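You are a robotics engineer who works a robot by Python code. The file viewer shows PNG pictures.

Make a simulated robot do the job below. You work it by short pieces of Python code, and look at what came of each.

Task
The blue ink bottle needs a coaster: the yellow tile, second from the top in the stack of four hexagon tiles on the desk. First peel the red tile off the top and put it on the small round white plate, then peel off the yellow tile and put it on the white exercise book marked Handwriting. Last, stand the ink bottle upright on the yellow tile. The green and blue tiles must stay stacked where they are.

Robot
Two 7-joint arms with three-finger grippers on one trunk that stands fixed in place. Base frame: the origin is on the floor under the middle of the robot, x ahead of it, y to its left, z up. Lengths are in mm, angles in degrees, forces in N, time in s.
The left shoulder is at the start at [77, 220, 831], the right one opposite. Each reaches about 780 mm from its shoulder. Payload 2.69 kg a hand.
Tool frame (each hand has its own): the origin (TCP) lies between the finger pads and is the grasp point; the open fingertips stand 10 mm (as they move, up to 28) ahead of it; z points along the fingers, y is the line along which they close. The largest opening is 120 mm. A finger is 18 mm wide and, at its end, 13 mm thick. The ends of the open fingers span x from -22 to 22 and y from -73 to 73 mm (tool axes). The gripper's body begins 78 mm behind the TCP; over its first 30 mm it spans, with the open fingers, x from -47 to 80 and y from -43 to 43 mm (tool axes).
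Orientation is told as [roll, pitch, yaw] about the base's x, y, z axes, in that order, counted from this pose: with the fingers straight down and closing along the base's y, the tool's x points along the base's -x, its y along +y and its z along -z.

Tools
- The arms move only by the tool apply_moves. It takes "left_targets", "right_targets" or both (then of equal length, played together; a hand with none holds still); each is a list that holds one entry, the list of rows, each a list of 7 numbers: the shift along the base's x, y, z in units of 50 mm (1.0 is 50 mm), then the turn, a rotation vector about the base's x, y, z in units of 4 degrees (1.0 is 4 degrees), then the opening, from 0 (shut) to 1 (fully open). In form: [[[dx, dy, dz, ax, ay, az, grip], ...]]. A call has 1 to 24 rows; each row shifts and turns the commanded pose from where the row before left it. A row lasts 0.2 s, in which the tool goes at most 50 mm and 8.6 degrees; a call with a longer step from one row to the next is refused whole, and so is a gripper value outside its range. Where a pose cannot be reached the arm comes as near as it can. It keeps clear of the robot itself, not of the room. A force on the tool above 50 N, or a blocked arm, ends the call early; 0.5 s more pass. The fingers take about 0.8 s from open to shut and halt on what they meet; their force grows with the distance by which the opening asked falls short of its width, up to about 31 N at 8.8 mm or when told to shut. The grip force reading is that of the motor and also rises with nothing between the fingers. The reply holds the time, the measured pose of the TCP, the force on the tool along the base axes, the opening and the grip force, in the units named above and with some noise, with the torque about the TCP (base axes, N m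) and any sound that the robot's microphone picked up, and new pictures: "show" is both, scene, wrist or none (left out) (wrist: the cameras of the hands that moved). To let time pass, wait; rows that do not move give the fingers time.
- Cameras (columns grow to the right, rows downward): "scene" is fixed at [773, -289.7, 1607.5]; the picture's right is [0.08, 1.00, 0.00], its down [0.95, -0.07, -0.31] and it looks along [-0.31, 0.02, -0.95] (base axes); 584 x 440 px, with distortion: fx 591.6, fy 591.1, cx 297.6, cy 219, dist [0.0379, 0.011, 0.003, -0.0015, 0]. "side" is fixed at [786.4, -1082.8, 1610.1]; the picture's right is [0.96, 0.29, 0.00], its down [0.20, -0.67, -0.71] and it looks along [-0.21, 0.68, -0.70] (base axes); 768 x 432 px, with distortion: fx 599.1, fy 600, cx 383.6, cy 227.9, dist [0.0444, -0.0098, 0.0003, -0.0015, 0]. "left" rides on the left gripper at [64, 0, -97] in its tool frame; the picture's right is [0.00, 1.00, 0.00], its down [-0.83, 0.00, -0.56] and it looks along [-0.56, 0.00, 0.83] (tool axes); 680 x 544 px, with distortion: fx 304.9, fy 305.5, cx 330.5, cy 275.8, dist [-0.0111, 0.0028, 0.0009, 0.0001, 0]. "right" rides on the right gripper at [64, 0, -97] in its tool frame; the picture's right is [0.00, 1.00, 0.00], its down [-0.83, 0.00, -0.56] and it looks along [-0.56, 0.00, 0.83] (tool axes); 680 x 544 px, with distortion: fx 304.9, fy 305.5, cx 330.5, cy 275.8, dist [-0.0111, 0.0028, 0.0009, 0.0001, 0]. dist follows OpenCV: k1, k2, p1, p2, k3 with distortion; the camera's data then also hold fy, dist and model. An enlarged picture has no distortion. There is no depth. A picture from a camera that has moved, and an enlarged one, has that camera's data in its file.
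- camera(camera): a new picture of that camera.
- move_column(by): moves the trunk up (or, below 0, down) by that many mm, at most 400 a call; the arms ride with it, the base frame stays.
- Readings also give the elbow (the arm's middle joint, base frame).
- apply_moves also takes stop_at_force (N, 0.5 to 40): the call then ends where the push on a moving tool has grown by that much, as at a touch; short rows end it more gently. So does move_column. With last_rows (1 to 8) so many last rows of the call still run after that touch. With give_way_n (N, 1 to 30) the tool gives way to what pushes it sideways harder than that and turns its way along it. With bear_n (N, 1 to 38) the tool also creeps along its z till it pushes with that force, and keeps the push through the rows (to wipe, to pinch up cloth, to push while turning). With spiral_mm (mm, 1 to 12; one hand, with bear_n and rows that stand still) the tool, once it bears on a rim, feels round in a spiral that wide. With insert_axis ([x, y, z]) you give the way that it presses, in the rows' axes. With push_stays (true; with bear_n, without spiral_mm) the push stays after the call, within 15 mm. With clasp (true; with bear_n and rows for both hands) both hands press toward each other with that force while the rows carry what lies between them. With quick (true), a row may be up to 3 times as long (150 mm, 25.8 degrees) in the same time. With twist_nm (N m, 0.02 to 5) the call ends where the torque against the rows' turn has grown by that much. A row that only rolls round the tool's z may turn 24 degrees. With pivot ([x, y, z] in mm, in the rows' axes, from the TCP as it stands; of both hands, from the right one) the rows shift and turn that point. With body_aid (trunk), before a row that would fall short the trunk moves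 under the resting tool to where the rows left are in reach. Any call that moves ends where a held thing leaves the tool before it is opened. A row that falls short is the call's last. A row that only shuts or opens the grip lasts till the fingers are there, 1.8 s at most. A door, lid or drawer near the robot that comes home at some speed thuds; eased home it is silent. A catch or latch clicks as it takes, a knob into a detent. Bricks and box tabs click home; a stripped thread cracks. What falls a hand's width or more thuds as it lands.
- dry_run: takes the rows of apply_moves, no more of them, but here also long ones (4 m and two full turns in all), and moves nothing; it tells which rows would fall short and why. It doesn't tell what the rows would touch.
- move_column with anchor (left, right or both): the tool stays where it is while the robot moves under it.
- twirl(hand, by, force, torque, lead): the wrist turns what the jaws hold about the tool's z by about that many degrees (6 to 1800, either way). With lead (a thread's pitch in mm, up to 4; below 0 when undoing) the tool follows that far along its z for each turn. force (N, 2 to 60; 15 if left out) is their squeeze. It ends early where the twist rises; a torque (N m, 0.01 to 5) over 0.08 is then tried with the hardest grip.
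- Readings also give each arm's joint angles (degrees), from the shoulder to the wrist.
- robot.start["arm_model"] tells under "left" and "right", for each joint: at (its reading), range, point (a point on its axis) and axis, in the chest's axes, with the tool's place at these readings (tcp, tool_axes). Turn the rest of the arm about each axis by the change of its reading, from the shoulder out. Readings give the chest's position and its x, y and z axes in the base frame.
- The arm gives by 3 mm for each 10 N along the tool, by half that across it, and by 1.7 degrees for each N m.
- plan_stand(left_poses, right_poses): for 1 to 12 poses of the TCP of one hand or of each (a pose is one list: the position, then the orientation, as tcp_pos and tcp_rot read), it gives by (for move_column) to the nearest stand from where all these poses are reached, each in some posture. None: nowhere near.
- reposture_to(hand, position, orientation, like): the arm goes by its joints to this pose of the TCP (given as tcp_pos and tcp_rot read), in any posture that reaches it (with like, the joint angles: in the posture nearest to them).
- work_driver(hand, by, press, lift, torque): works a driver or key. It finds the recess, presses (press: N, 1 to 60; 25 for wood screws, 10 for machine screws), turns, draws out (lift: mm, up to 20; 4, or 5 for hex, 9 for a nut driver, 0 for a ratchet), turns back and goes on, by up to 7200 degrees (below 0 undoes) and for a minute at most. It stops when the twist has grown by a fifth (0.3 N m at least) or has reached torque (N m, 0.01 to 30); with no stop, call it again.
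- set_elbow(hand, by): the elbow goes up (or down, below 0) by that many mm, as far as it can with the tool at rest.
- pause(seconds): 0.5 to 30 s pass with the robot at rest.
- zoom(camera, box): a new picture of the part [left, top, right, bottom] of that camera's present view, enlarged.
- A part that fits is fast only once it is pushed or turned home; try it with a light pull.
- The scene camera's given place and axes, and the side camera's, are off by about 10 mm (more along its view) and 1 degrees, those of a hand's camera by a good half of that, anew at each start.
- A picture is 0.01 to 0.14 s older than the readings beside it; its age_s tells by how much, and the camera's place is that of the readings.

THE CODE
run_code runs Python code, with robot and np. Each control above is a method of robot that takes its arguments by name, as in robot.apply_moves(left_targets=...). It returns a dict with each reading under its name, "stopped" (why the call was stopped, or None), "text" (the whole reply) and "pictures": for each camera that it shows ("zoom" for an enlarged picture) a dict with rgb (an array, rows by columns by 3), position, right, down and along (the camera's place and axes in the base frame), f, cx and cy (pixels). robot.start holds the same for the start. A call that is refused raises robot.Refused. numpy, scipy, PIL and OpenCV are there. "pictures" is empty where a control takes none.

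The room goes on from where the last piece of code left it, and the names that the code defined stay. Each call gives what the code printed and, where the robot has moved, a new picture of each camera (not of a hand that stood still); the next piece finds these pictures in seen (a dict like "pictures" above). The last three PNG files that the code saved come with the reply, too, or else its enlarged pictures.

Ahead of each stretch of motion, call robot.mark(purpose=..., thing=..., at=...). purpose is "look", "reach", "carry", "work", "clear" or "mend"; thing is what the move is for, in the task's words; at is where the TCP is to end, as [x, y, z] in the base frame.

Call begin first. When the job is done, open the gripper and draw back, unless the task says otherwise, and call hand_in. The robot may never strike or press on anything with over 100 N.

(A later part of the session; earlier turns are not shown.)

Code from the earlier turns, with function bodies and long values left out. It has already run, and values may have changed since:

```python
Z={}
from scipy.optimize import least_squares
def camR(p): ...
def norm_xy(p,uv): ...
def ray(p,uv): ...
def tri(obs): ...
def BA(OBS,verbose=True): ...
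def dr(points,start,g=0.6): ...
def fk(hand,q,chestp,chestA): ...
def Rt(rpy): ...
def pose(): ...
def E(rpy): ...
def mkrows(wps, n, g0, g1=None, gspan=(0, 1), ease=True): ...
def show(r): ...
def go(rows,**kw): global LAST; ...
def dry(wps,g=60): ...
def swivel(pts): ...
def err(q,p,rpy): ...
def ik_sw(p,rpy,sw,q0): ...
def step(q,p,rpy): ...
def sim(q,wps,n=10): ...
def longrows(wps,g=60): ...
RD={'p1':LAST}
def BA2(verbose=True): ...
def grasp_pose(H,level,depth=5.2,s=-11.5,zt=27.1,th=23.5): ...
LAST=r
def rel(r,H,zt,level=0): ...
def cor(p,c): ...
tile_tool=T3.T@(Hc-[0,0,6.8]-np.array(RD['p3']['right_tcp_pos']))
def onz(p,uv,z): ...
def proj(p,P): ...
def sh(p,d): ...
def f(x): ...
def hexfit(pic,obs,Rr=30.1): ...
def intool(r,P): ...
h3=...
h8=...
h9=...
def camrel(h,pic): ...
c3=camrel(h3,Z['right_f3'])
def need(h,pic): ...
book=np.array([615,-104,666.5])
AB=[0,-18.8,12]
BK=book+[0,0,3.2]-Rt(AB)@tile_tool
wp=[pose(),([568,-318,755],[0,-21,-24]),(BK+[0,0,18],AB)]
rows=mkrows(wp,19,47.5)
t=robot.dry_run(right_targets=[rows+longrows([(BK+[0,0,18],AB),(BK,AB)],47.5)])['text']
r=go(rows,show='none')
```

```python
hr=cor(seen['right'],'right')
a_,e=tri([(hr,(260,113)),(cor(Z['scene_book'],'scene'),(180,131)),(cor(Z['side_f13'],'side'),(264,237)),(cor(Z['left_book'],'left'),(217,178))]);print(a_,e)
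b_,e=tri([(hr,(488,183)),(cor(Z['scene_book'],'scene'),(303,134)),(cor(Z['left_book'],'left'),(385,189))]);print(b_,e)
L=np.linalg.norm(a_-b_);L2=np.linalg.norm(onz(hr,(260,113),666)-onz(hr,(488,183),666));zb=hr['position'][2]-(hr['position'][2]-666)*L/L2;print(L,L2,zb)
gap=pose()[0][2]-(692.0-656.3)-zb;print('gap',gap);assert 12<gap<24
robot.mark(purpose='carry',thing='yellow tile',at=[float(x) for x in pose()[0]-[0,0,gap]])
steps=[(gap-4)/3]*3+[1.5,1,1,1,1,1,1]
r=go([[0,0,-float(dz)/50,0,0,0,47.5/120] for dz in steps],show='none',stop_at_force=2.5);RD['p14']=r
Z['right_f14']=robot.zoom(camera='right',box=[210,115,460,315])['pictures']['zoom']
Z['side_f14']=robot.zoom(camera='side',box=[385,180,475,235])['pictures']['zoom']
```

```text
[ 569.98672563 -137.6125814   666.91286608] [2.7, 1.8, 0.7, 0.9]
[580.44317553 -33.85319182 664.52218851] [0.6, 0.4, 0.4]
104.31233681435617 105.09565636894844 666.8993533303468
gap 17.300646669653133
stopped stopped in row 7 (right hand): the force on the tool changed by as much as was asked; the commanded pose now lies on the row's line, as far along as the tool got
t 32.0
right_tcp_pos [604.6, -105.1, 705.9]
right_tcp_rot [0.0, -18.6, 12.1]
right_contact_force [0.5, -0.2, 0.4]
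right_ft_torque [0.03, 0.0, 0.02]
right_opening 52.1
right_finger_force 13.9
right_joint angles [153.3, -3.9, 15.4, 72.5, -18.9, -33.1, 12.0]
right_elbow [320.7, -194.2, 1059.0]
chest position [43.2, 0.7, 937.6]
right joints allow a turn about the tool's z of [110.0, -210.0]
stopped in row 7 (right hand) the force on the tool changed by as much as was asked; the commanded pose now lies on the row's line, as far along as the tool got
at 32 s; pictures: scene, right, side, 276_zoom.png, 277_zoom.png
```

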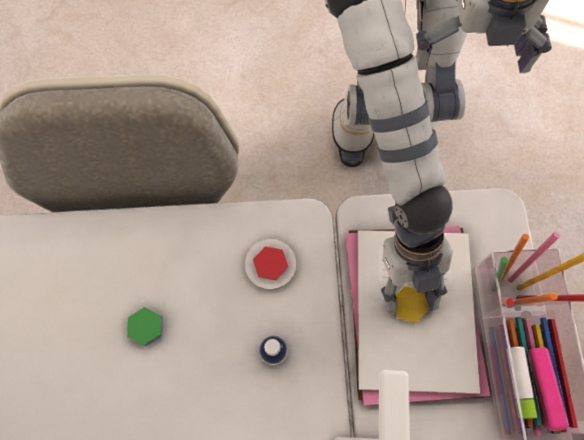

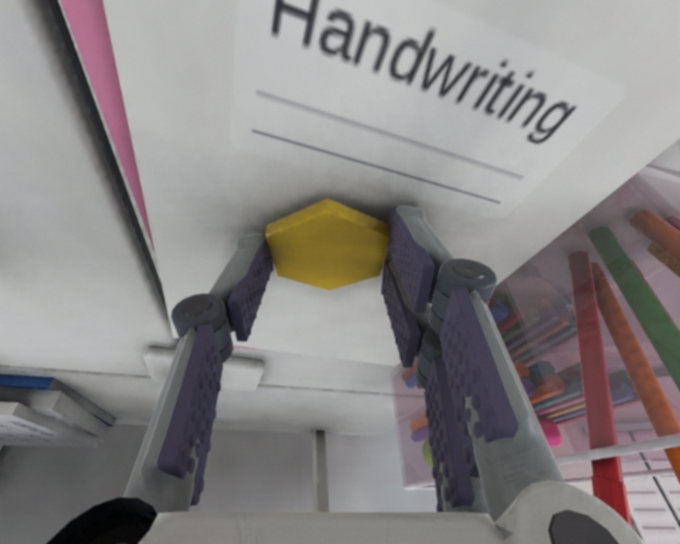

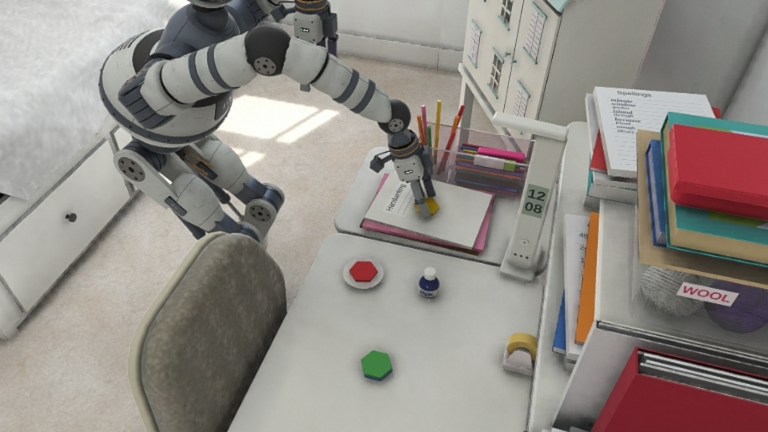

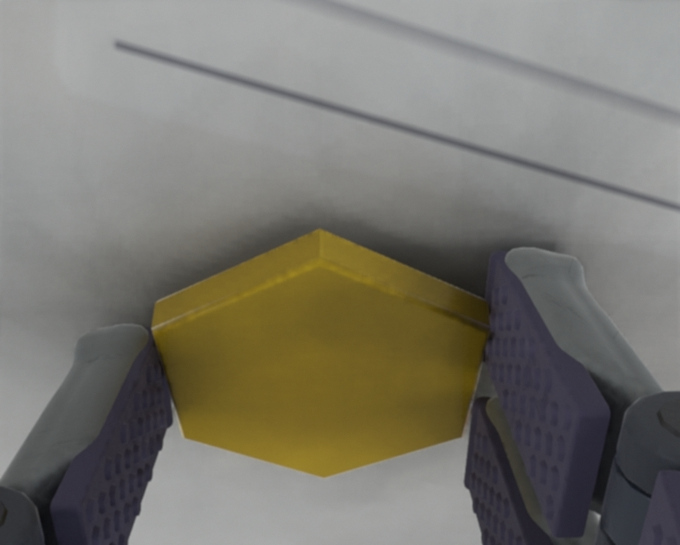

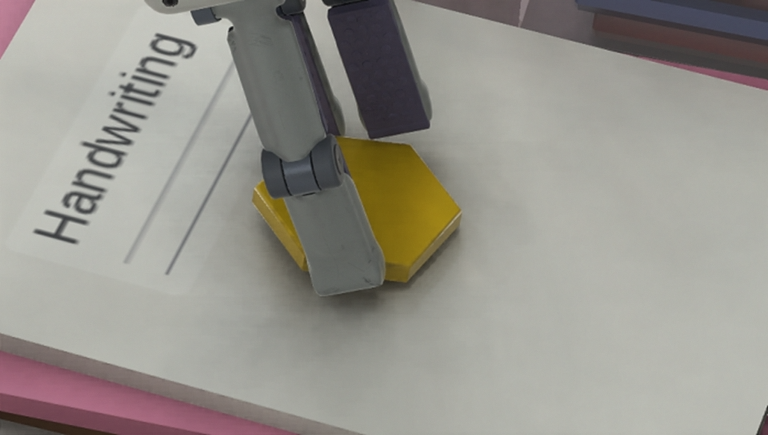

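```python
p,a=pose()
GB=np.array([670.5,-320,670.])-18.5*Rt(AB)[:,2];PB=GB+[-42,-9,48]
rel_rows=[[0,0,0,0,0,0,g/120] for g in (53,58,62)]+[[0,0,dz/50,0,0,0,64/120] for dz in (3,8,11)]
rows=mkrows([(p+[0,0,22],a),([612,-220,748],AB),(PB,AB)],10,64,70,gspan=(0,.1))
t=robot.dry_run(right_targets=[rel_rows+rows+longrows([(PB,AB),(GB,AB),(GB+[0,0,60],AB)])])['text'];print(t);assert 'every' in t
robot.mark(purpose='clear',thing='yellow tile',at=[float(x) for x in p+[0,0,22]])
r=go(rel_rows,show='none')
robot.mark(purpose='reach',thing='ink bottle',at=[float(x) for x in GB])
r=go(rows,show='none');RD['p15']=r
Z['right_f15']=robot.zoom(camera='right',box=[210,125,460,325])['pictures']['zoom']
Z['side_t15']=robot.zoom(camera='side',box=[385,180,475,235])['pictures']['zoom']
Z['scene_t15']=robot.zoom(camera='scene',box=[372,275,452,335])['pictures']['zoom']
```

```text
every row is in reach
stopped None
t 34.1
right_tcp_pos [604.4, -104.7, 725.9]
right_tcp_rot [0.0, -18.8, 12.2]
right_contact_force [-0.5, -1.0, 0.5]
right_ft_torque [-0.01, -0.01, -0.01]
right_opening 64.4
right_finger_force 0.1
right_joint angles [155.8, -3.5, 16.1, 72.7, -18.4, -35.4, 11.6]
right_elbow [315.0, -193.4, 1071.1]
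chest position [43.2, 0.7, 937.7]
right joints allow a turn about the tool's z of [110.0, -210.0]
stopped None
t 36.5
right_tcp_pos [621.4, -329.8, 736.5]
right_tcp_rot [-0.1, -19.3, 12.3]
right_contact_force [0.1, -0.5, 0.3]
right_ft_torque [0.02, -0.03, 0.01]
right_opening 70.7
right_finger_force 0.0
right_joint angles [153.0, 24.1, 13.6, 63.3, -22.2, -43.2, -15.0]
right_elbow [297.6, -330.8, 1047.1]
chest position [43.3, 0.7, 937.7]
right joints allow a turn about the tool's z of [230.0, -170.0]
at 36 s; pictures: scene, right, side, 282_zoom.png, 283_zoom.png, 284_zoom.png
```

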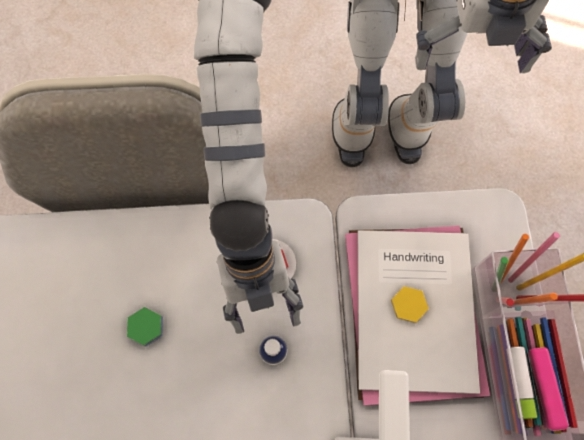

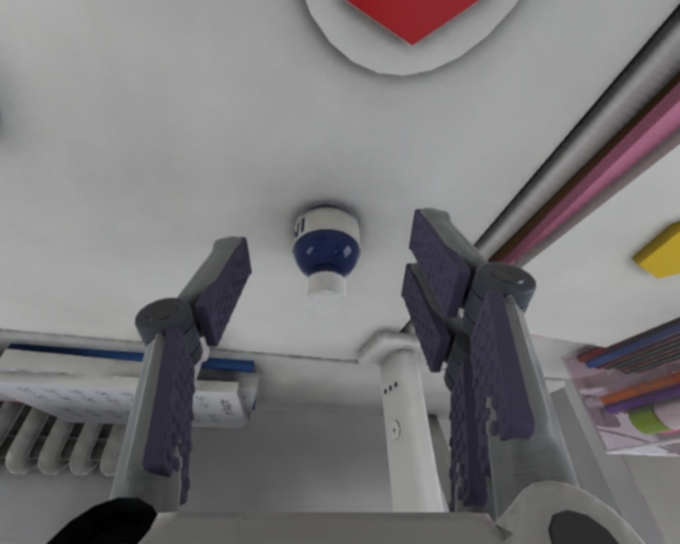

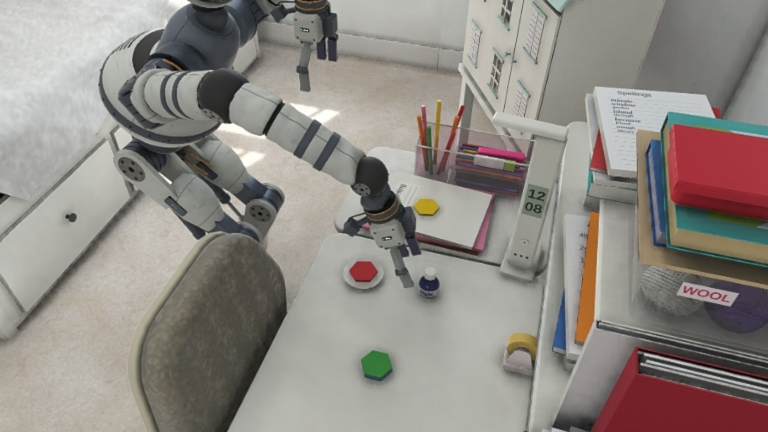

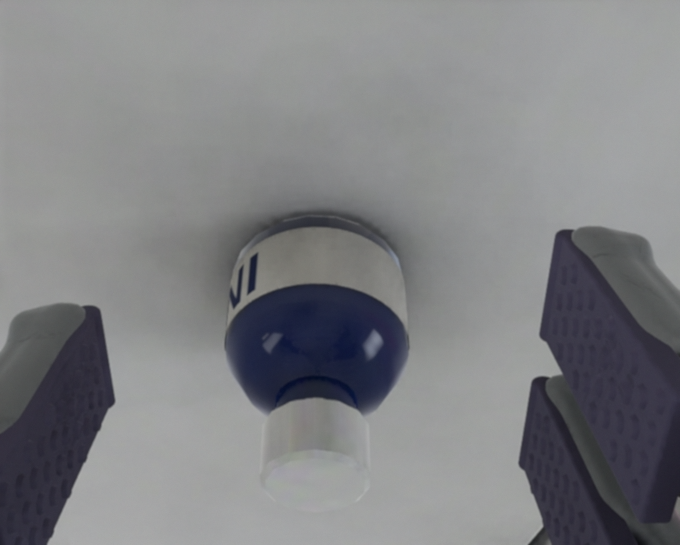

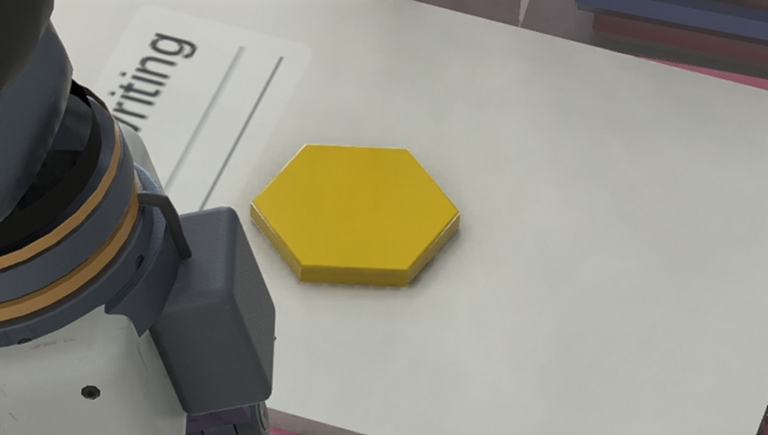

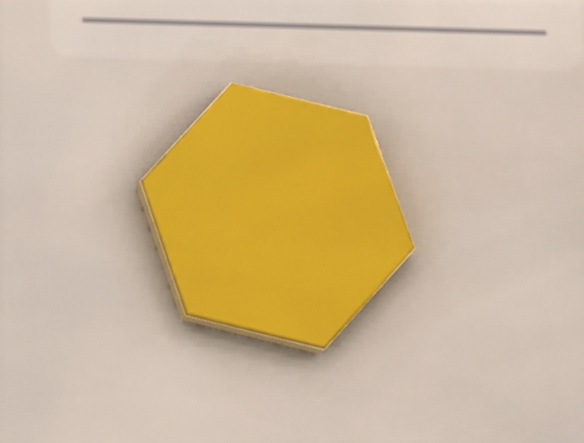

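```python
hb=cor(Z['right_f15'],'right')
cap,e=tri([(hb,(315,483)),(cor(Z['scene_bottle'],'scene'),(286,197)),(cor(Z['side_bottle'],'side'),(392,118)),(cor(Z['right_bottle'],'right'),(373,424))]);print(cap,e)
fb=cap-hb['position'];fb[2]=0;fb/=np.linalg.norm(fb)
def onv(p,uv,P,n):
    o,d=ray(p,uv);return o+d*((P-o)@n)/(d@n)
l1=onv(hb,(224,345),cap,fb);l2=onv(hb,(410,345),cap,fb);Db=np.linalg.norm(l1-l2);print(l1,l2,Db)
for nm,uv in (('base',(318,213)),('label bottom',(318,227)),('label top',(317,284))):print(nm,onv(hb,uv,cap-fb*Db/2,fb))
ty,e=tri([(cor(Z['scene_t15'],'scene'),(278,215)),(cor(Z['side_t15'],'side'),(355,207))]);print(ty,e)
print('kin',np.array(RD['p14']['right_tcp_pos'])+Rt(RD['p14']['right_tcp_rot'])@tile_tool)
```

```text
[ 672.76057273 -319.73157037  707.73476622] [0.6, 0.1, 0.8, 0.6]
[ 676.96939768 -341.25943603  668.4678677 ] [ 668.44148724 -297.63972927  667.77380283] 44.4509370009065
base [ 650.92275543 -323.86661316  646.83099213]
label bottom [ 650.91669931 -323.83563647  651.7819131 ]
label top [ 650.9352926  -323.93073994  670.44258854]
[617.43092499 -99.83044843 671.82732448] [0.3, 0.3]
kin [ 614.17046956 -102.45436685  673.16856652]
at 36 s; pictures: none, as the robot has not moved
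```

```python
GB=np.array([671.5,-320.5,668.])-20*Rt(AB)[:,2];print(GB)
robot.mark(purpose='reach',thing='ink bottle',at=[float(x) for x in GB])
p,a=pose()
r=go(mkrows([(p,AB),(GB+[-10,-2,17],AB),(GB,AB)],7,70,58,gspan=(.3,.5)),show='none');RD['p16']=r
Z['right_f16']=robot.zoom(camera='right',box=[190,170,480,402])['pictures']['zoom']
Z['side_f16']=robot.zoom(camera='side',box=[389,255,469,315])['pictures']['zoom']
Z['scene_f16']=robot.zoom(camera='scene',box=[223,305,323,380])['pictures']['zoom']
```

```text
[ 665.19553167 -321.84005611  686.9329852 ]
stopped None
t 38.2
right_tcp_pos [666.2, -321.3, 684.9]
right_tcp_rot [0.0, -19.0, 12.2]
right_contact_force [0.7, 0.7, -0.3]
right_ft_torque [-0.02, 0.0, 0.01]
right_opening 58.6
right_finger_force 0.0
right_joint angles [134.7, 19.0, 19.4, 37.7, -18.4, -50.6, -19.7]
right_elbow [335.9, -304.1, 968.8]
chest position [43.3, 0.7, 937.6]
right joints allow a turn about the tool's z of [210.0, -160.0]
at 38 s; pictures: scene, right, side, 287_zoom.png, 288_zoom.png, 289_zoom.png
```

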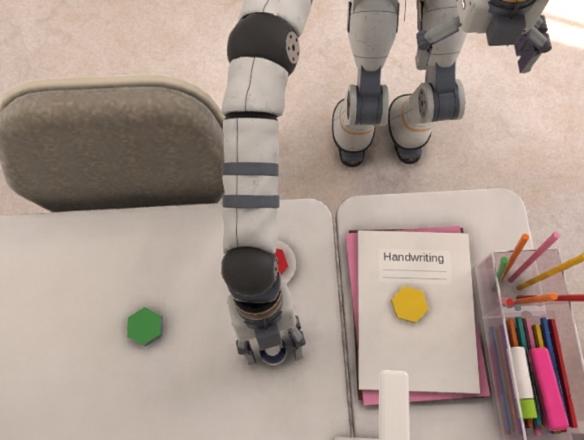

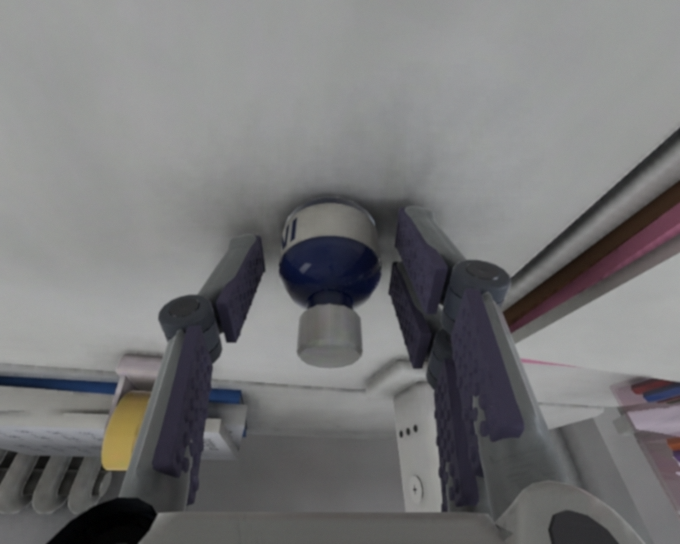

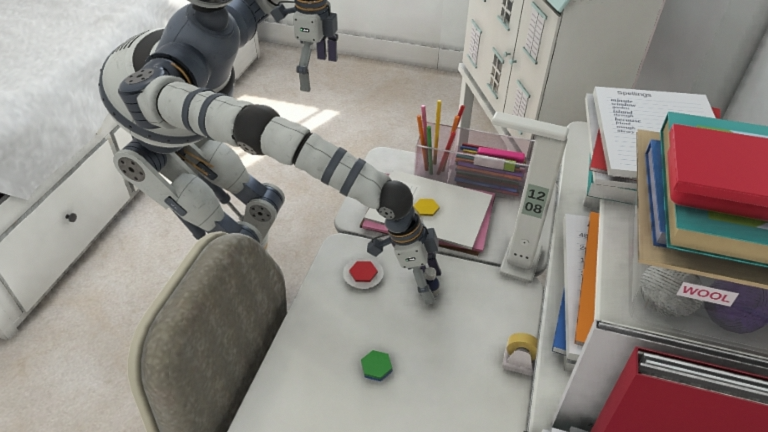

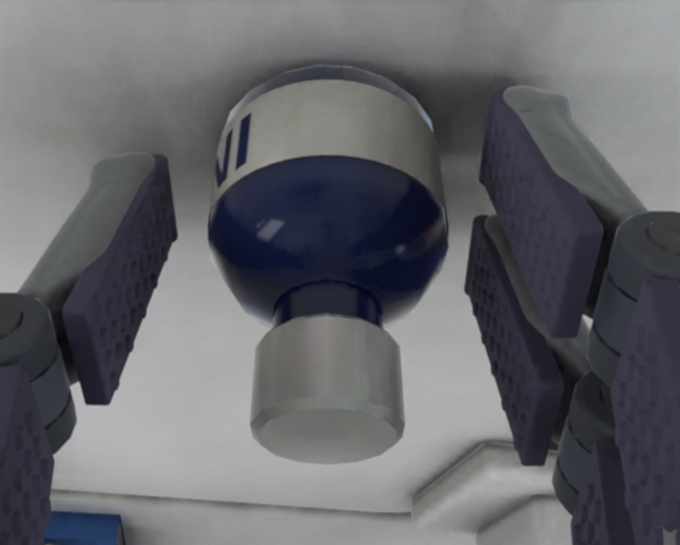

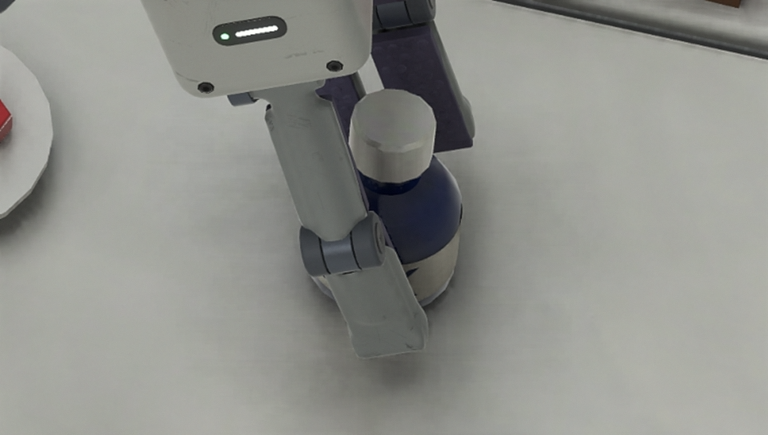

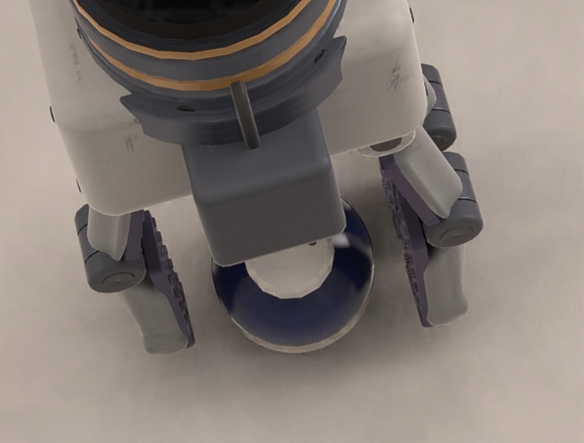

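```python
h16=cor(Z['right_f16'],'right');s16=cor(Z['side_f16'],'side');c16=cor(Z['scene_f16'],'scene')
cap16,e=tri([(h16,(328,436)),(cor(Z['scene_bottle'],'scene'),(286,197)),(s16,(392,118))]);print(cap16,e)
fb=np.array([np.cos(np.radians(12.2)),np.sin(np.radians(12.2)),0]);lb=np.array([-fb[1],fb[0],0])
for nm,uv,sd in (('t+',(168,154),-1),('t-',(179,238),-1),('A22',(491,89),1),('A4',(478,180),1),('B4',(475,215),1),('B22',(464,290),1)):
    P=onv(h16,uv,cap16+sd*lb*29.8,lb);print(nm,'s',((P-cap16)@fb).round(1),'h over desk',(P[2]-(cap16[2]-60.9)).round(1))
P,e=tri([(h16,(179,238)),(c16,(195,346))]);print('t-',(P-cap16)@fb,(P-cap16)@lb,P[2]-cap16[2]+60.9,e)
P,e=tri([(h16,(464,290)),(c16,(421,327))]);print('B22',(P-cap16)@fb,(P-cap16)@lb,P[2]-cap16[2]+60.9,e)
```

```text
[ 672.85843756 -319.95911975  708.06777053] [0.9, 0.2, 0.7]
t+ s -10.2 h over desk 10.8
t- s 6.5 h over desk 17.1
A22 s -14.7 h over desk -1.6
A4 s 4.3 h over desk 3.8
B4 s 10.9 h over desk 7.5
B22 s 30.5 h over desk 13.0
t- 12.539263733196938 -31.165143255958245 12.291973210349532 [0.3, 0.3]
B22 24.984223496689854 28.325347002879806 16.803258948851543 [0.2, 0.2]
at 38 s; pictures: none, as the robot has not moved
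```

```python
r=go([[0,0,dz/50,0,0,0,g/120] for dz,g in ((.5,50),(.5,44.5),(0,39),(0,39))],show='none');RD['p17']=r
Z['right_f17']=robot.zoom(camera='right',box=[190,170,480,402])['pictures']['zoom']
assert 40<r['right_opening']<46 and r['right_finger_force']>8
robot.mark(purpose='carry',thing='ink bottle',at=[610,-102,711])
r=go([[dx/50,0,dz/50,0,0,0,39/120] for dx,dz in ((0,4),(-1,9),(-3,13),(-5,14))],show='none');RD['p18']=r
Z['right_f18']=robot.zoom(camera='right',box=[190,170,480,402])['pictures']['zoom']
Z['side_f18']=robot.zoom(camera='side',box=[384,240,464,300])['pictures']['zoom']
```

```text
stopped None
t 39.5
right_tcp_pos [666.3, -321.5, 685.3]
right_tcp_rot [0.0, -19.0, 12.2]
right_contact_force [-0.3, 0.1, 0.1]
right_ft_torque [-0.01, -0.01, 0.01]
right_opening 41.6
right_finger_force 6.2
right_joint angles [134.7, 19.0, 19.4, 37.7, -18.4, -50.7, -19.7]
right_elbow [335.9, -304.1, 968.8]
chest position [43.3, 0.7, 937.7]
left_mean force [-0.38, 0.11, 0.22]
right_mean force [-0.01, 0.03, 0.29]
right joints allow a turn about the tool's z of [210.0, -160.0]
Traceback (most recent call last):
  File "code42", line 3, in <module>
    assert 40<r['right_opening']<46 and r['right_finger_force']>8
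           ^^^^^^^^^^^^^^^^^^^^^^^^^^^^^^^^^^^^^^^^^^^^^^^^^^^^^^
AssertionError
at 40 s; pictures: scene, right, side, 292_zoom.png
```

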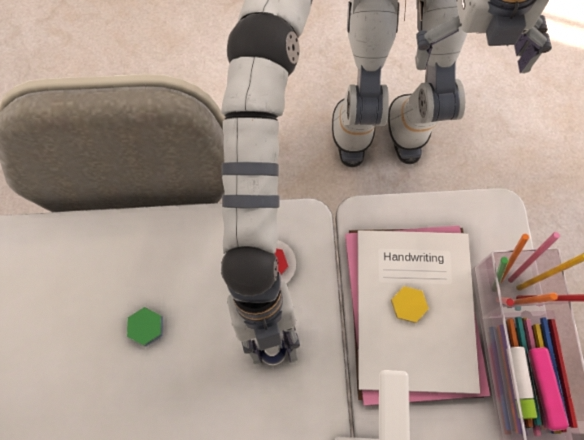

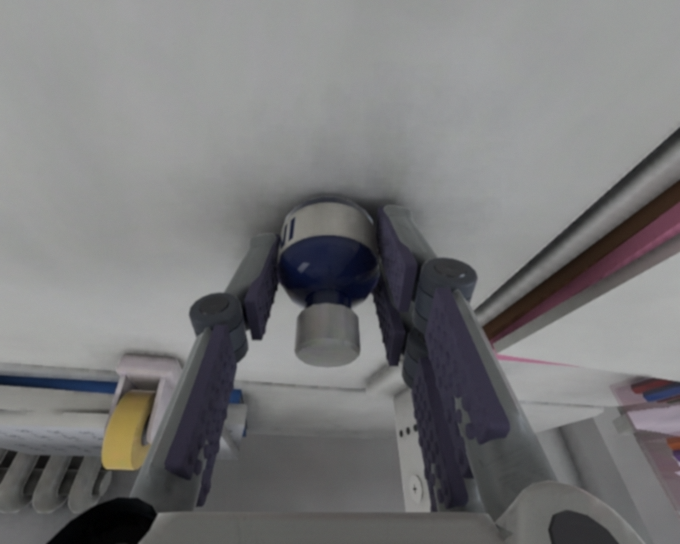

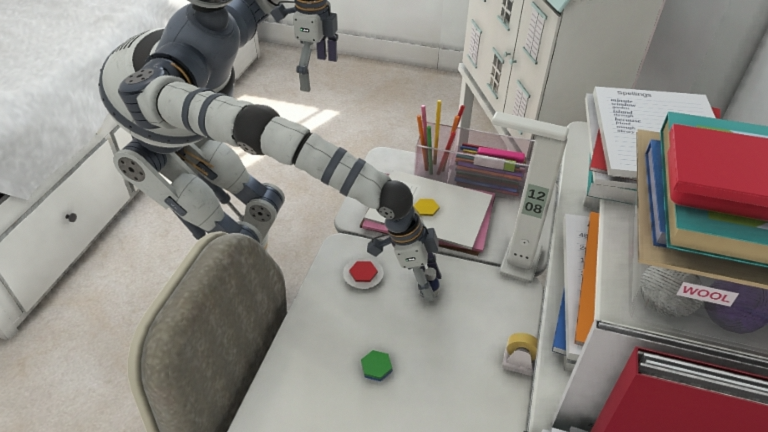

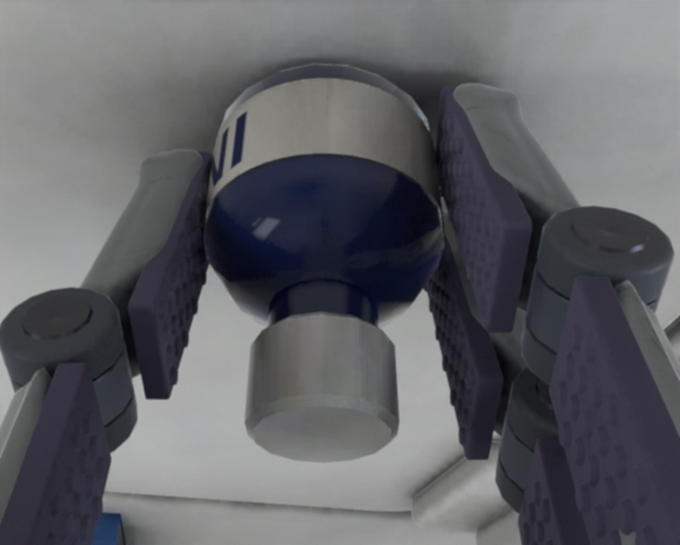

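```python
robot.mark(purpose='carry',thing='ink bottle',at=[610,-102,711])
r=go([[dx/50,0,dz/50,0,0,0,35.5/120] for dx,dz in ((0,0),(0,4),(-1,9),(-3,13),(-5,14))],show='none');RD['p18']=r
Z['right_f18']=robot.zoom(camera='right',box=[190,170,480,402])['pictures']['zoom']
Z['side_f18']=robot.zoom(camera='side',box=[384,240,464,300])['pictures']['zoom']
```

```text
stopped None
t 41.5
right_tcp_pos [656.4, -322.8, 726.9]
right_tcp_rot [0.0, -19.0, 12.2]
right_contact_force [0.5, -0.1, 0.0]
right_ft_torque [0.03, 0.01, -0.01]
right_opening 41.6
right_finger_force 16.6
right_joint angles [143.0, 20.3, 17.4, 45.5, -19.3, -51.1, -17.8]
right_elbow [322.7, -313.4, 1005.3]
chest position [43.5, 0.6, 937.6]
right joints allow a turn about the tool's z of [210.0, -160.0]
at 41 s; pictures: scene, right, side, 295_zoom.png, 296_zoom.png
```

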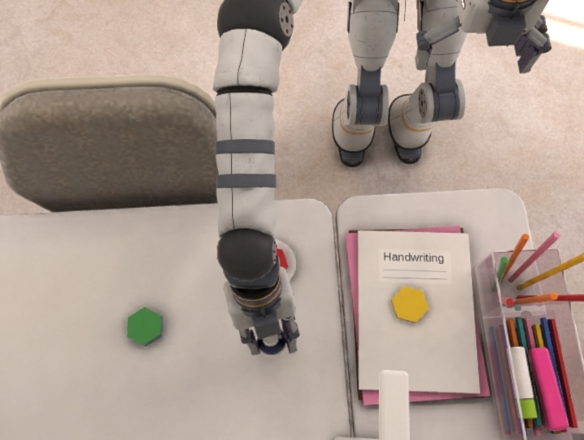

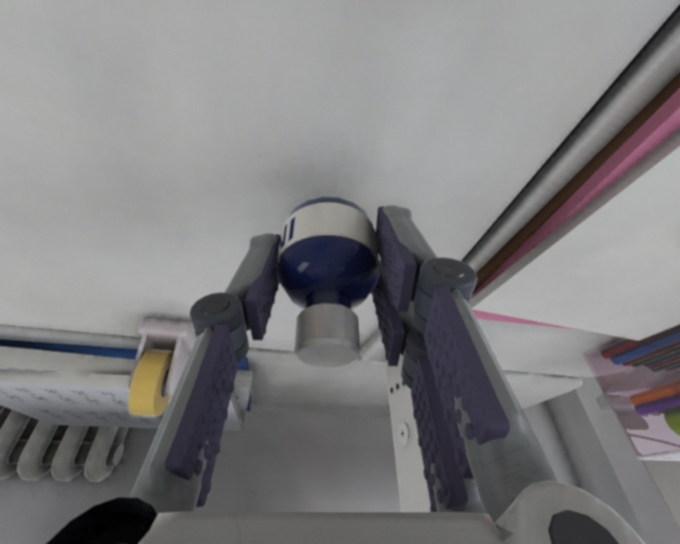

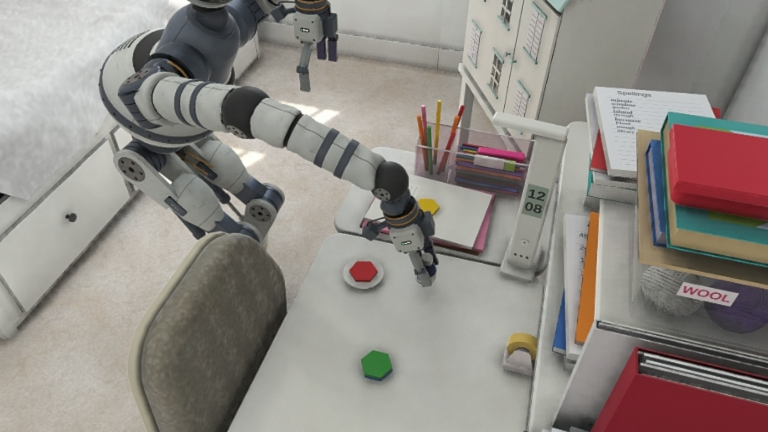

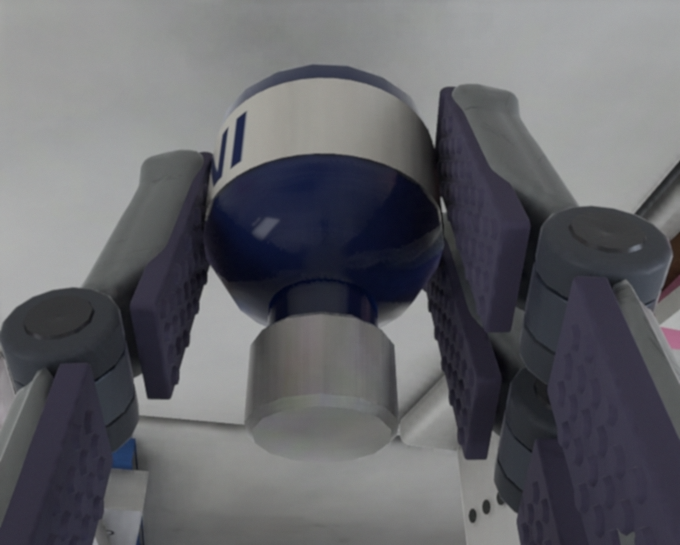

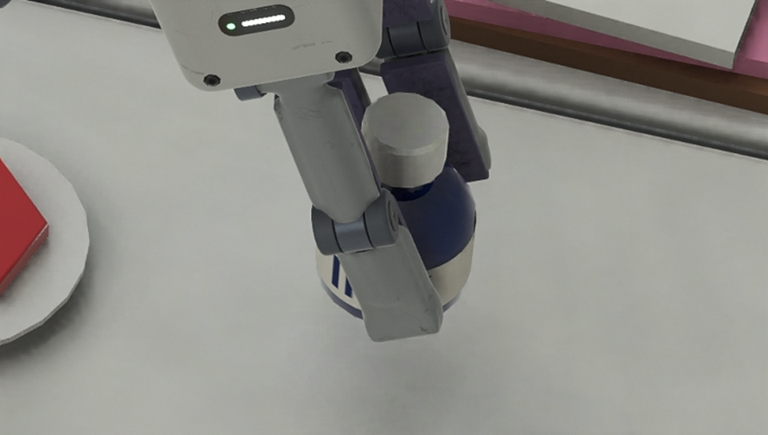

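```python
TB=np.array([610.3,-101.8,710.3]);p,a=pose()
rows=mkrows([(p,a),([630,-215,742],a),(TB+[0,0,16],a)],11,35.5)
t=robot.dry_run(right_targets=[rows+longrows([(TB+[0,0,16],a),(TB,a)])])['text'];print(t);assert 'every' in t
robot.mark(purpose='carry',thing='ink bottle',at=[float(x) for x in TB])
r=go(rows,show='none');RD['p19']=r
Z['right_f19']=robot.zoom(camera='right',box=[190,150,480,382])['pictures']['zoom']
Z['side_f19']=robot.zoom(camera='side',box=[380,170,480,230])['pictures']['zoom']
Z['scene_f19']=robot.zoom(camera='scene',box=[372,275,452,335])['pictures']['zoom']
```

```text
every row is in reach
stopped None
t 44.0
right_tcp_pos [612.4, -101.3, 725.7]
right_tcp_rot [0.0, -19.0, 12.1]
right_contact_force [0.0, -0.3, -1.2]
right_ft_torque [-0.01, 0.01, 0.02]
right_opening 41.6
right_finger_force 16.8
right_joint angles [154.4, -3.9, 16.4, 69.7, -18.6, -36.7, 11.5]
right_elbow [317.5, -193.5, 1067.4]
chest position [43.4, 0.7, 937.5]
right joints allow a turn about the tool's z of [110.0, -210.0]
at 44 s; pictures: scene, right, side, 300_zoom.png, 301_zoom.png, 302_zoom.png
```

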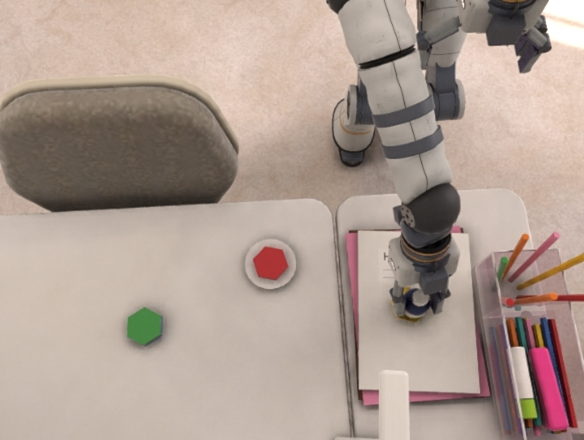

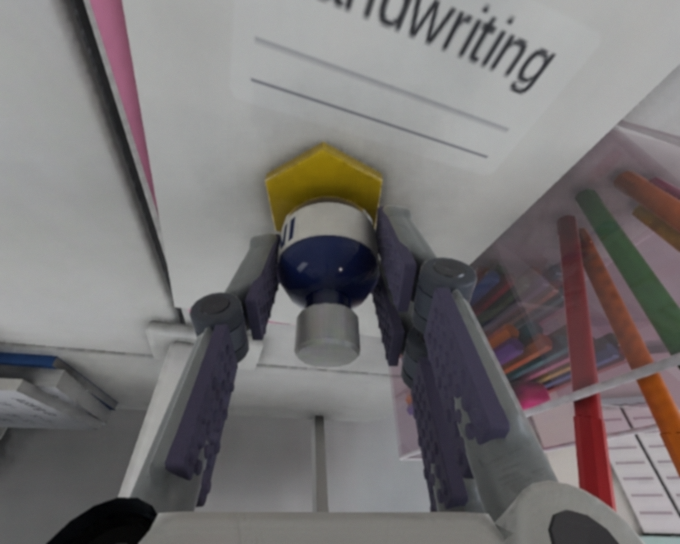

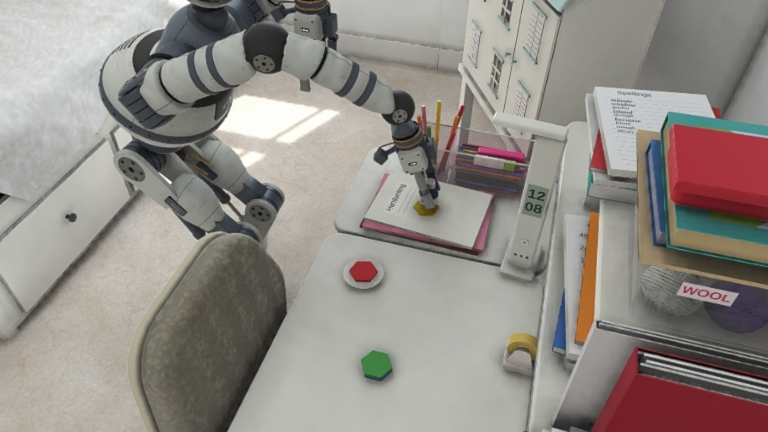

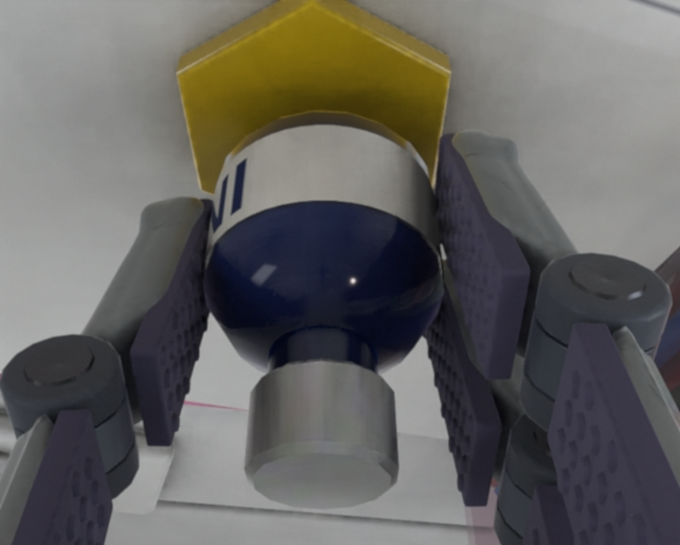

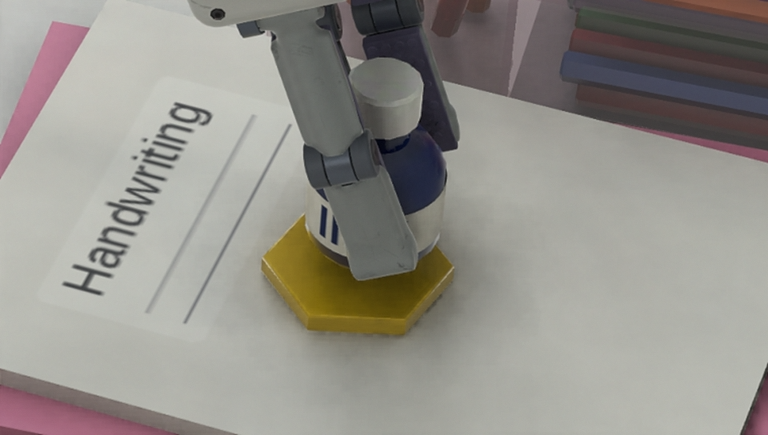

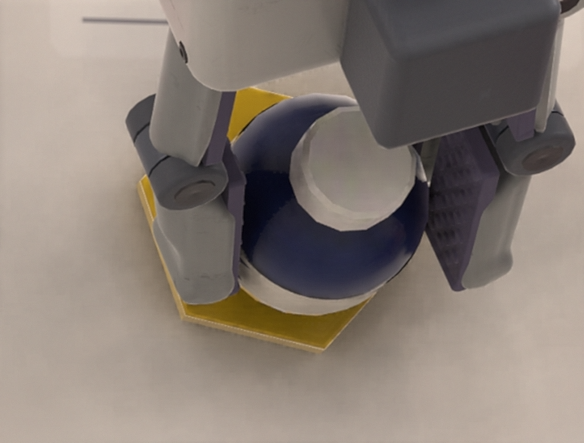

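```python
h19=cor(Z['right_f19'],'right')
cap19,e=tri([(h19,(322,479)),(cor(Z['scene_f19'],'scene'),(361,161)),(cor(Z['side_f19'],'side'),(386,79))]);print(cap19,e)
d=ty+[0,0,60.9]-cap19;print('d',d);assert np.linalg.norm(d[:2])<6 and -21<d[2]<-10
robot.mark(purpose='carry',thing='ink bottle',at=[float(x) for x in pose()[0]+d])
rows=[[float(d[0])/150,float(d[1])/150,float(d[2]+4)/150,0,0,0,35.5/120]]*3+[[0,0,-dz/50,0,0,0,35.5/120] for dz in (1.5,1,1,1,1,1,1,1)]
r=go(rows,show='none',stop_at_force=3);RD['p20']=r
Z['right_f20']=robot.zoom(camera='right',box=[190,150,480,382])['pictures']['zoom']
Z['side_f20']=robot.zoom(camera='side',box=[380,170,480,230])['pictures']['zoom']
Z['scene_f20']=robot.zoom(camera='scene',box=[372,275,452,335])['pictures']['zoom']
```

```text
[621.12632449 -98.72159684 747.37117331] [2.6, 1.6, 1.1]
d [ -3.6953995   -1.10885158 -14.64384883]
stopped stopped in row 6 (right hand): the force on the tool changed by as much as was asked; the commanded pose now lies on the row's line, as far along as the tool got
t 45.6
right_tcp_pos [607.3, -102.5, 714.5]
right_tcp_rot [0.0, -19.0, 12.2]
right_contact_force [0.0, -0.3, 0.3]
right_ft_torque [0.0, 0.02, 0.0]
right_opening 41.6
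right_finger_force 17.1
right_joint angles [154.0, -3.9, 15.9, 71.6, -18.7, -34.4, 11.9]
right_elbow [317.0, -191.2, 1063.2]
chest position [43.2, 0.7, 937.5]
right joints allow a turn about the tool's z of [110.0, -210.0]
stopped in row 6 (right hand) the force on the tool changed by as much as was asked; the commanded pose now lies on the row's line, as far along as the tool got
at 46 s; pictures: scene, right, side, 305_zoom.png, 306_zoom.png, 307_zoom.png
```

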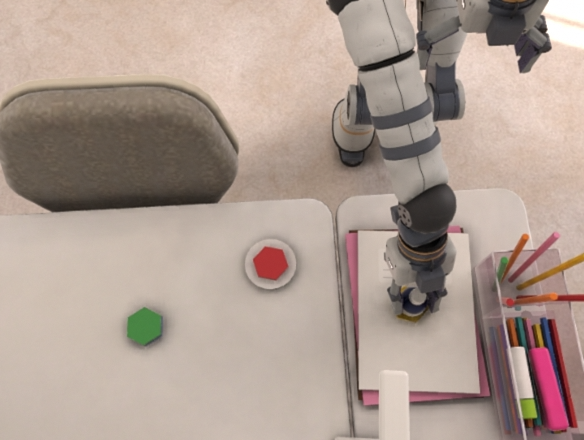

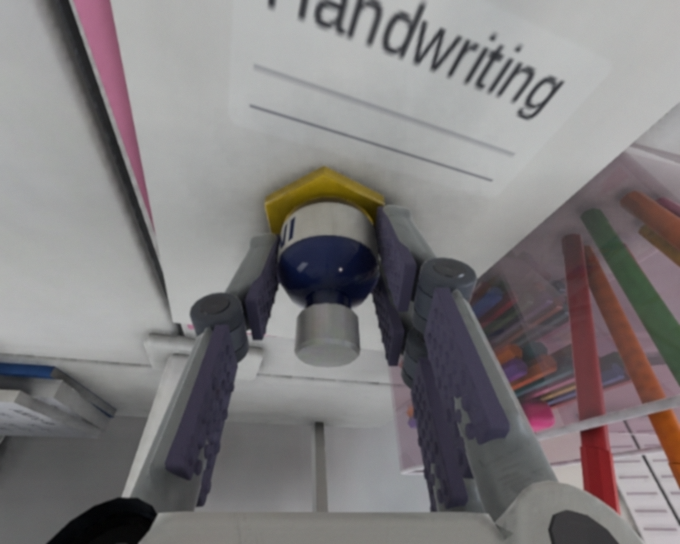

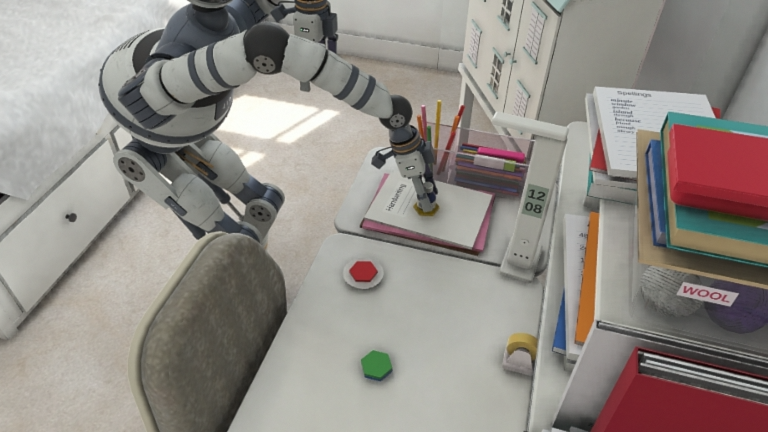

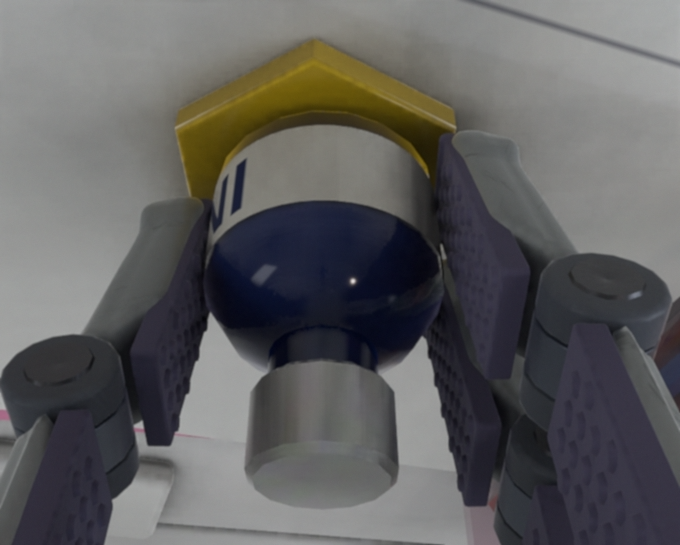

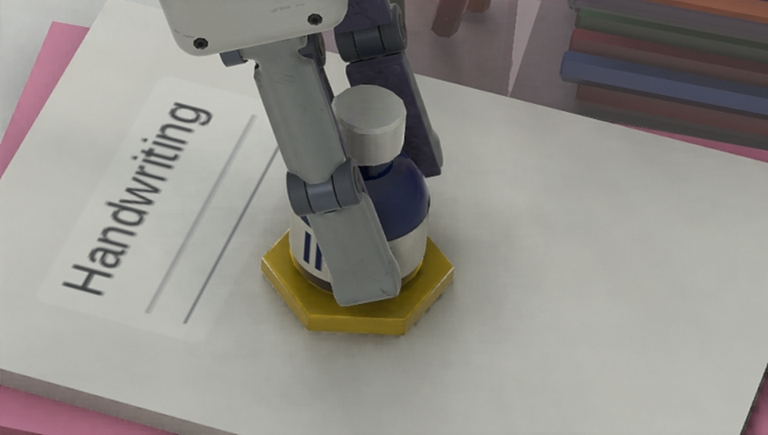

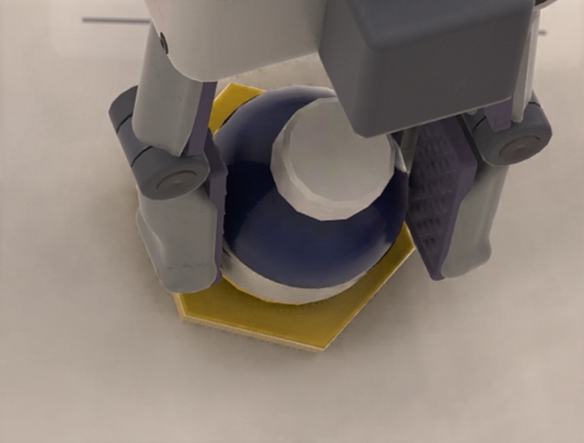

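```python
cap20,e=tri([(cor(Z['right_f20'],'right'),(322,479)),(cor(Z['scene_f20'],'scene'),(340,152)),(cor(Z['side_f20'],'side'),(369,106))]);dd=cap20-ty-[0,0,60.9];print(dd,e)
assert np.linalg.norm(dd[:2])<4 and dd[2]<4
p,a=pose();END=np.array([545,-215,850.])
op=[[0,0,dz/50,0,0,0,g/120] for dz,g in ((-.7,39.5),(0,43),(0,50),(0,60),(0,66))]
rows=mkrows([(p,a),(p+[-22,-5,65],a),(p+[-38,-30,105],a),(END,a)],11,66)
t=robot.dry_run(right_targets=[op+rows])['text'];print(t);assert 'every' in t
robot.mark(purpose='clear',thing='ink bottle',at=[float(x) for x in END])
r=go(op,show='none');assert r['right_opening']>58
r=go(rows,show='none')
Z['e1']=robot.zoom(camera='side',box=[380,170,480,230])['pictures']['zoom']
Z['e2']=robot.zoom(camera='scene',box=[372,275,452,335])['pictures']['zoom']
Z['e3']=robot.zoom(camera='side',box=[270,245,470,395])['pictures']['zoom']
```

```text
[-0.42004682 -0.47125762  4.33487552] [2.2, 1.5, 0.9]
Traceback (most recent call last):
  File "code46", line 2, in <module>
    assert np.linalg.norm(dd[:2])<4 and dd[2]<4
           ^^^^^^^^^^^^^^^^^^^^^^^^^^^^^^^^^^^^
AssertionError
at 46 s; pictures: none, as the robot has not moved
```

```python
c_a,e=tri([(cor(Z['scene_f20'],'scene'),(340,152)),(cor(Z['side_f20'],'side'),(369,106))]);print(c_a-ty,e)
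c_b,e=tri([(cor(Z['scene_bottle'],'scene'),(286,197)),(cor(Z['side_bottle'],'side'),(392,118))]);print(c_b,e)
h20=cor(Z['right_f20'],'right')
# tile from its corners in the hand picture; bottle base from the same camera at the grip on the desk
obs=[(180,(316,66)),(-120,(175,130)),(120,(456,131)),(-60,(190,213))][:3]
s=least_squares(lambda x:np.concatenate([proj(h20,x[:3]+[30.1*np.cos(np.radians(a+x[3])),30.1*np.sin(np.radians(a+x[3])),0])-u for a,u in obs]),[617,-100,672,12]);print(s.x,s.fun.round(1))
print('cam over tile',h20['position'][2]-s.x[2],'cam over tile (fixed)',h20['position'][2]-ty[2],'cam over desk at grip',cor(Z['right_f17'],'right')['position'][2]-647.0)
```

```text
[-0.57664983  1.15276849 64.88996975] [0.3, 0.3]
[ 672.94507873 -319.7046401   708.88943532] [0.1, 0.1]
[ 613.85551925 -104.36502767  675.84999355   11.55396312] [-0.5 -3.6  1.3  1.7 -0.7  2.2]
cam over tile 105.28792732163004 cam over tile (fixed) 109.3105963980845 cam over desk at grip 103.93947896523753
at 46 s; pictures: none, as the robot has not moved
```

```python
p,a=pose();END=np.array([545,-215,850.])
op=[[0,0,dz/50,0,0,0,g/120] for dz,g in ((-1.2,35.5),(-1,35.5),(0,39.5),(0,43),(0,50),(0,60),(0,66))]
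p=p-[0,0,2.2]
rows=mkrows([(p,a),(p+[-22,-5,65],a),(p+[-38,-30,105],a),(END,a)],11,66)
t=robot.dry_run(right_targets=[op+rows])['text'];print(t);assert 'every' in t
robot.mark(purpose='clear',thing='ink bottle',at=[float(x) for x in END])
r=go(op,show='none');assert r['right_opening']>58
r=go(rows,show='none')
Z['e1']=robot.zoom(camera='side',box=[380,170,480,230])['pictures']['zoom']
Z['e2']=robot.zoom(camera='scene',box=[372,275,452,335])['pictures']['zoom']
Z['e3']=robot.zoom(camera='side',box=[270,245,470,395])['pictures']['zoom']
```

```text
every row is in reach
stopped None
t 47.5
right_tcp_pos [606.7, -102.3, 713.6]
right_tcp_rot [0.0, -19.2, 12.2]
right_contact_force [0.2, -0.2, 0.2]
right_ft_torque [0.03, 0.02, -0.02]
right_opening 66.0
right_finger_force 0.0
right_joint angles [153.8, -4.0, 15.7, 71.8, -18.8, -33.8, 12.0]
right_elbow [319.1, -192.2, 1060.8]
chest position [43.3, 0.7, 937.5]
left_mean force [0.06, 0.07, 0.02]
right_mean force [-0.04, -0.05, 0.61]
right joints allow a turn about the tool's z of [110.0, -210.0]
stopped None
t 50.2
right_tcp_pos [544.0, -214.7, 850.1]
right_tcp_rot [0.1, -19.1, 12.1]
right_contact_force [-0.3, 0.8, 0.6]
right_ft_torque [0.02, 0.01, -0.01]
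right_opening 66.0
right_finger_force 0.0
right_joint angles [169.3, 33.1, 41.1, 90.4, -58.2, -59.0, 25.8]
right_elbow [242.3, -363.6, 1103.5]
chest position [43.3, -0.4, 937.4]
right joints allow a turn about the tool's z of [140.0, -200.0]
at 50 s; pictures: scene, right, side, 312_zoom.png, 313_zoom.png, 314_zoom.png
```

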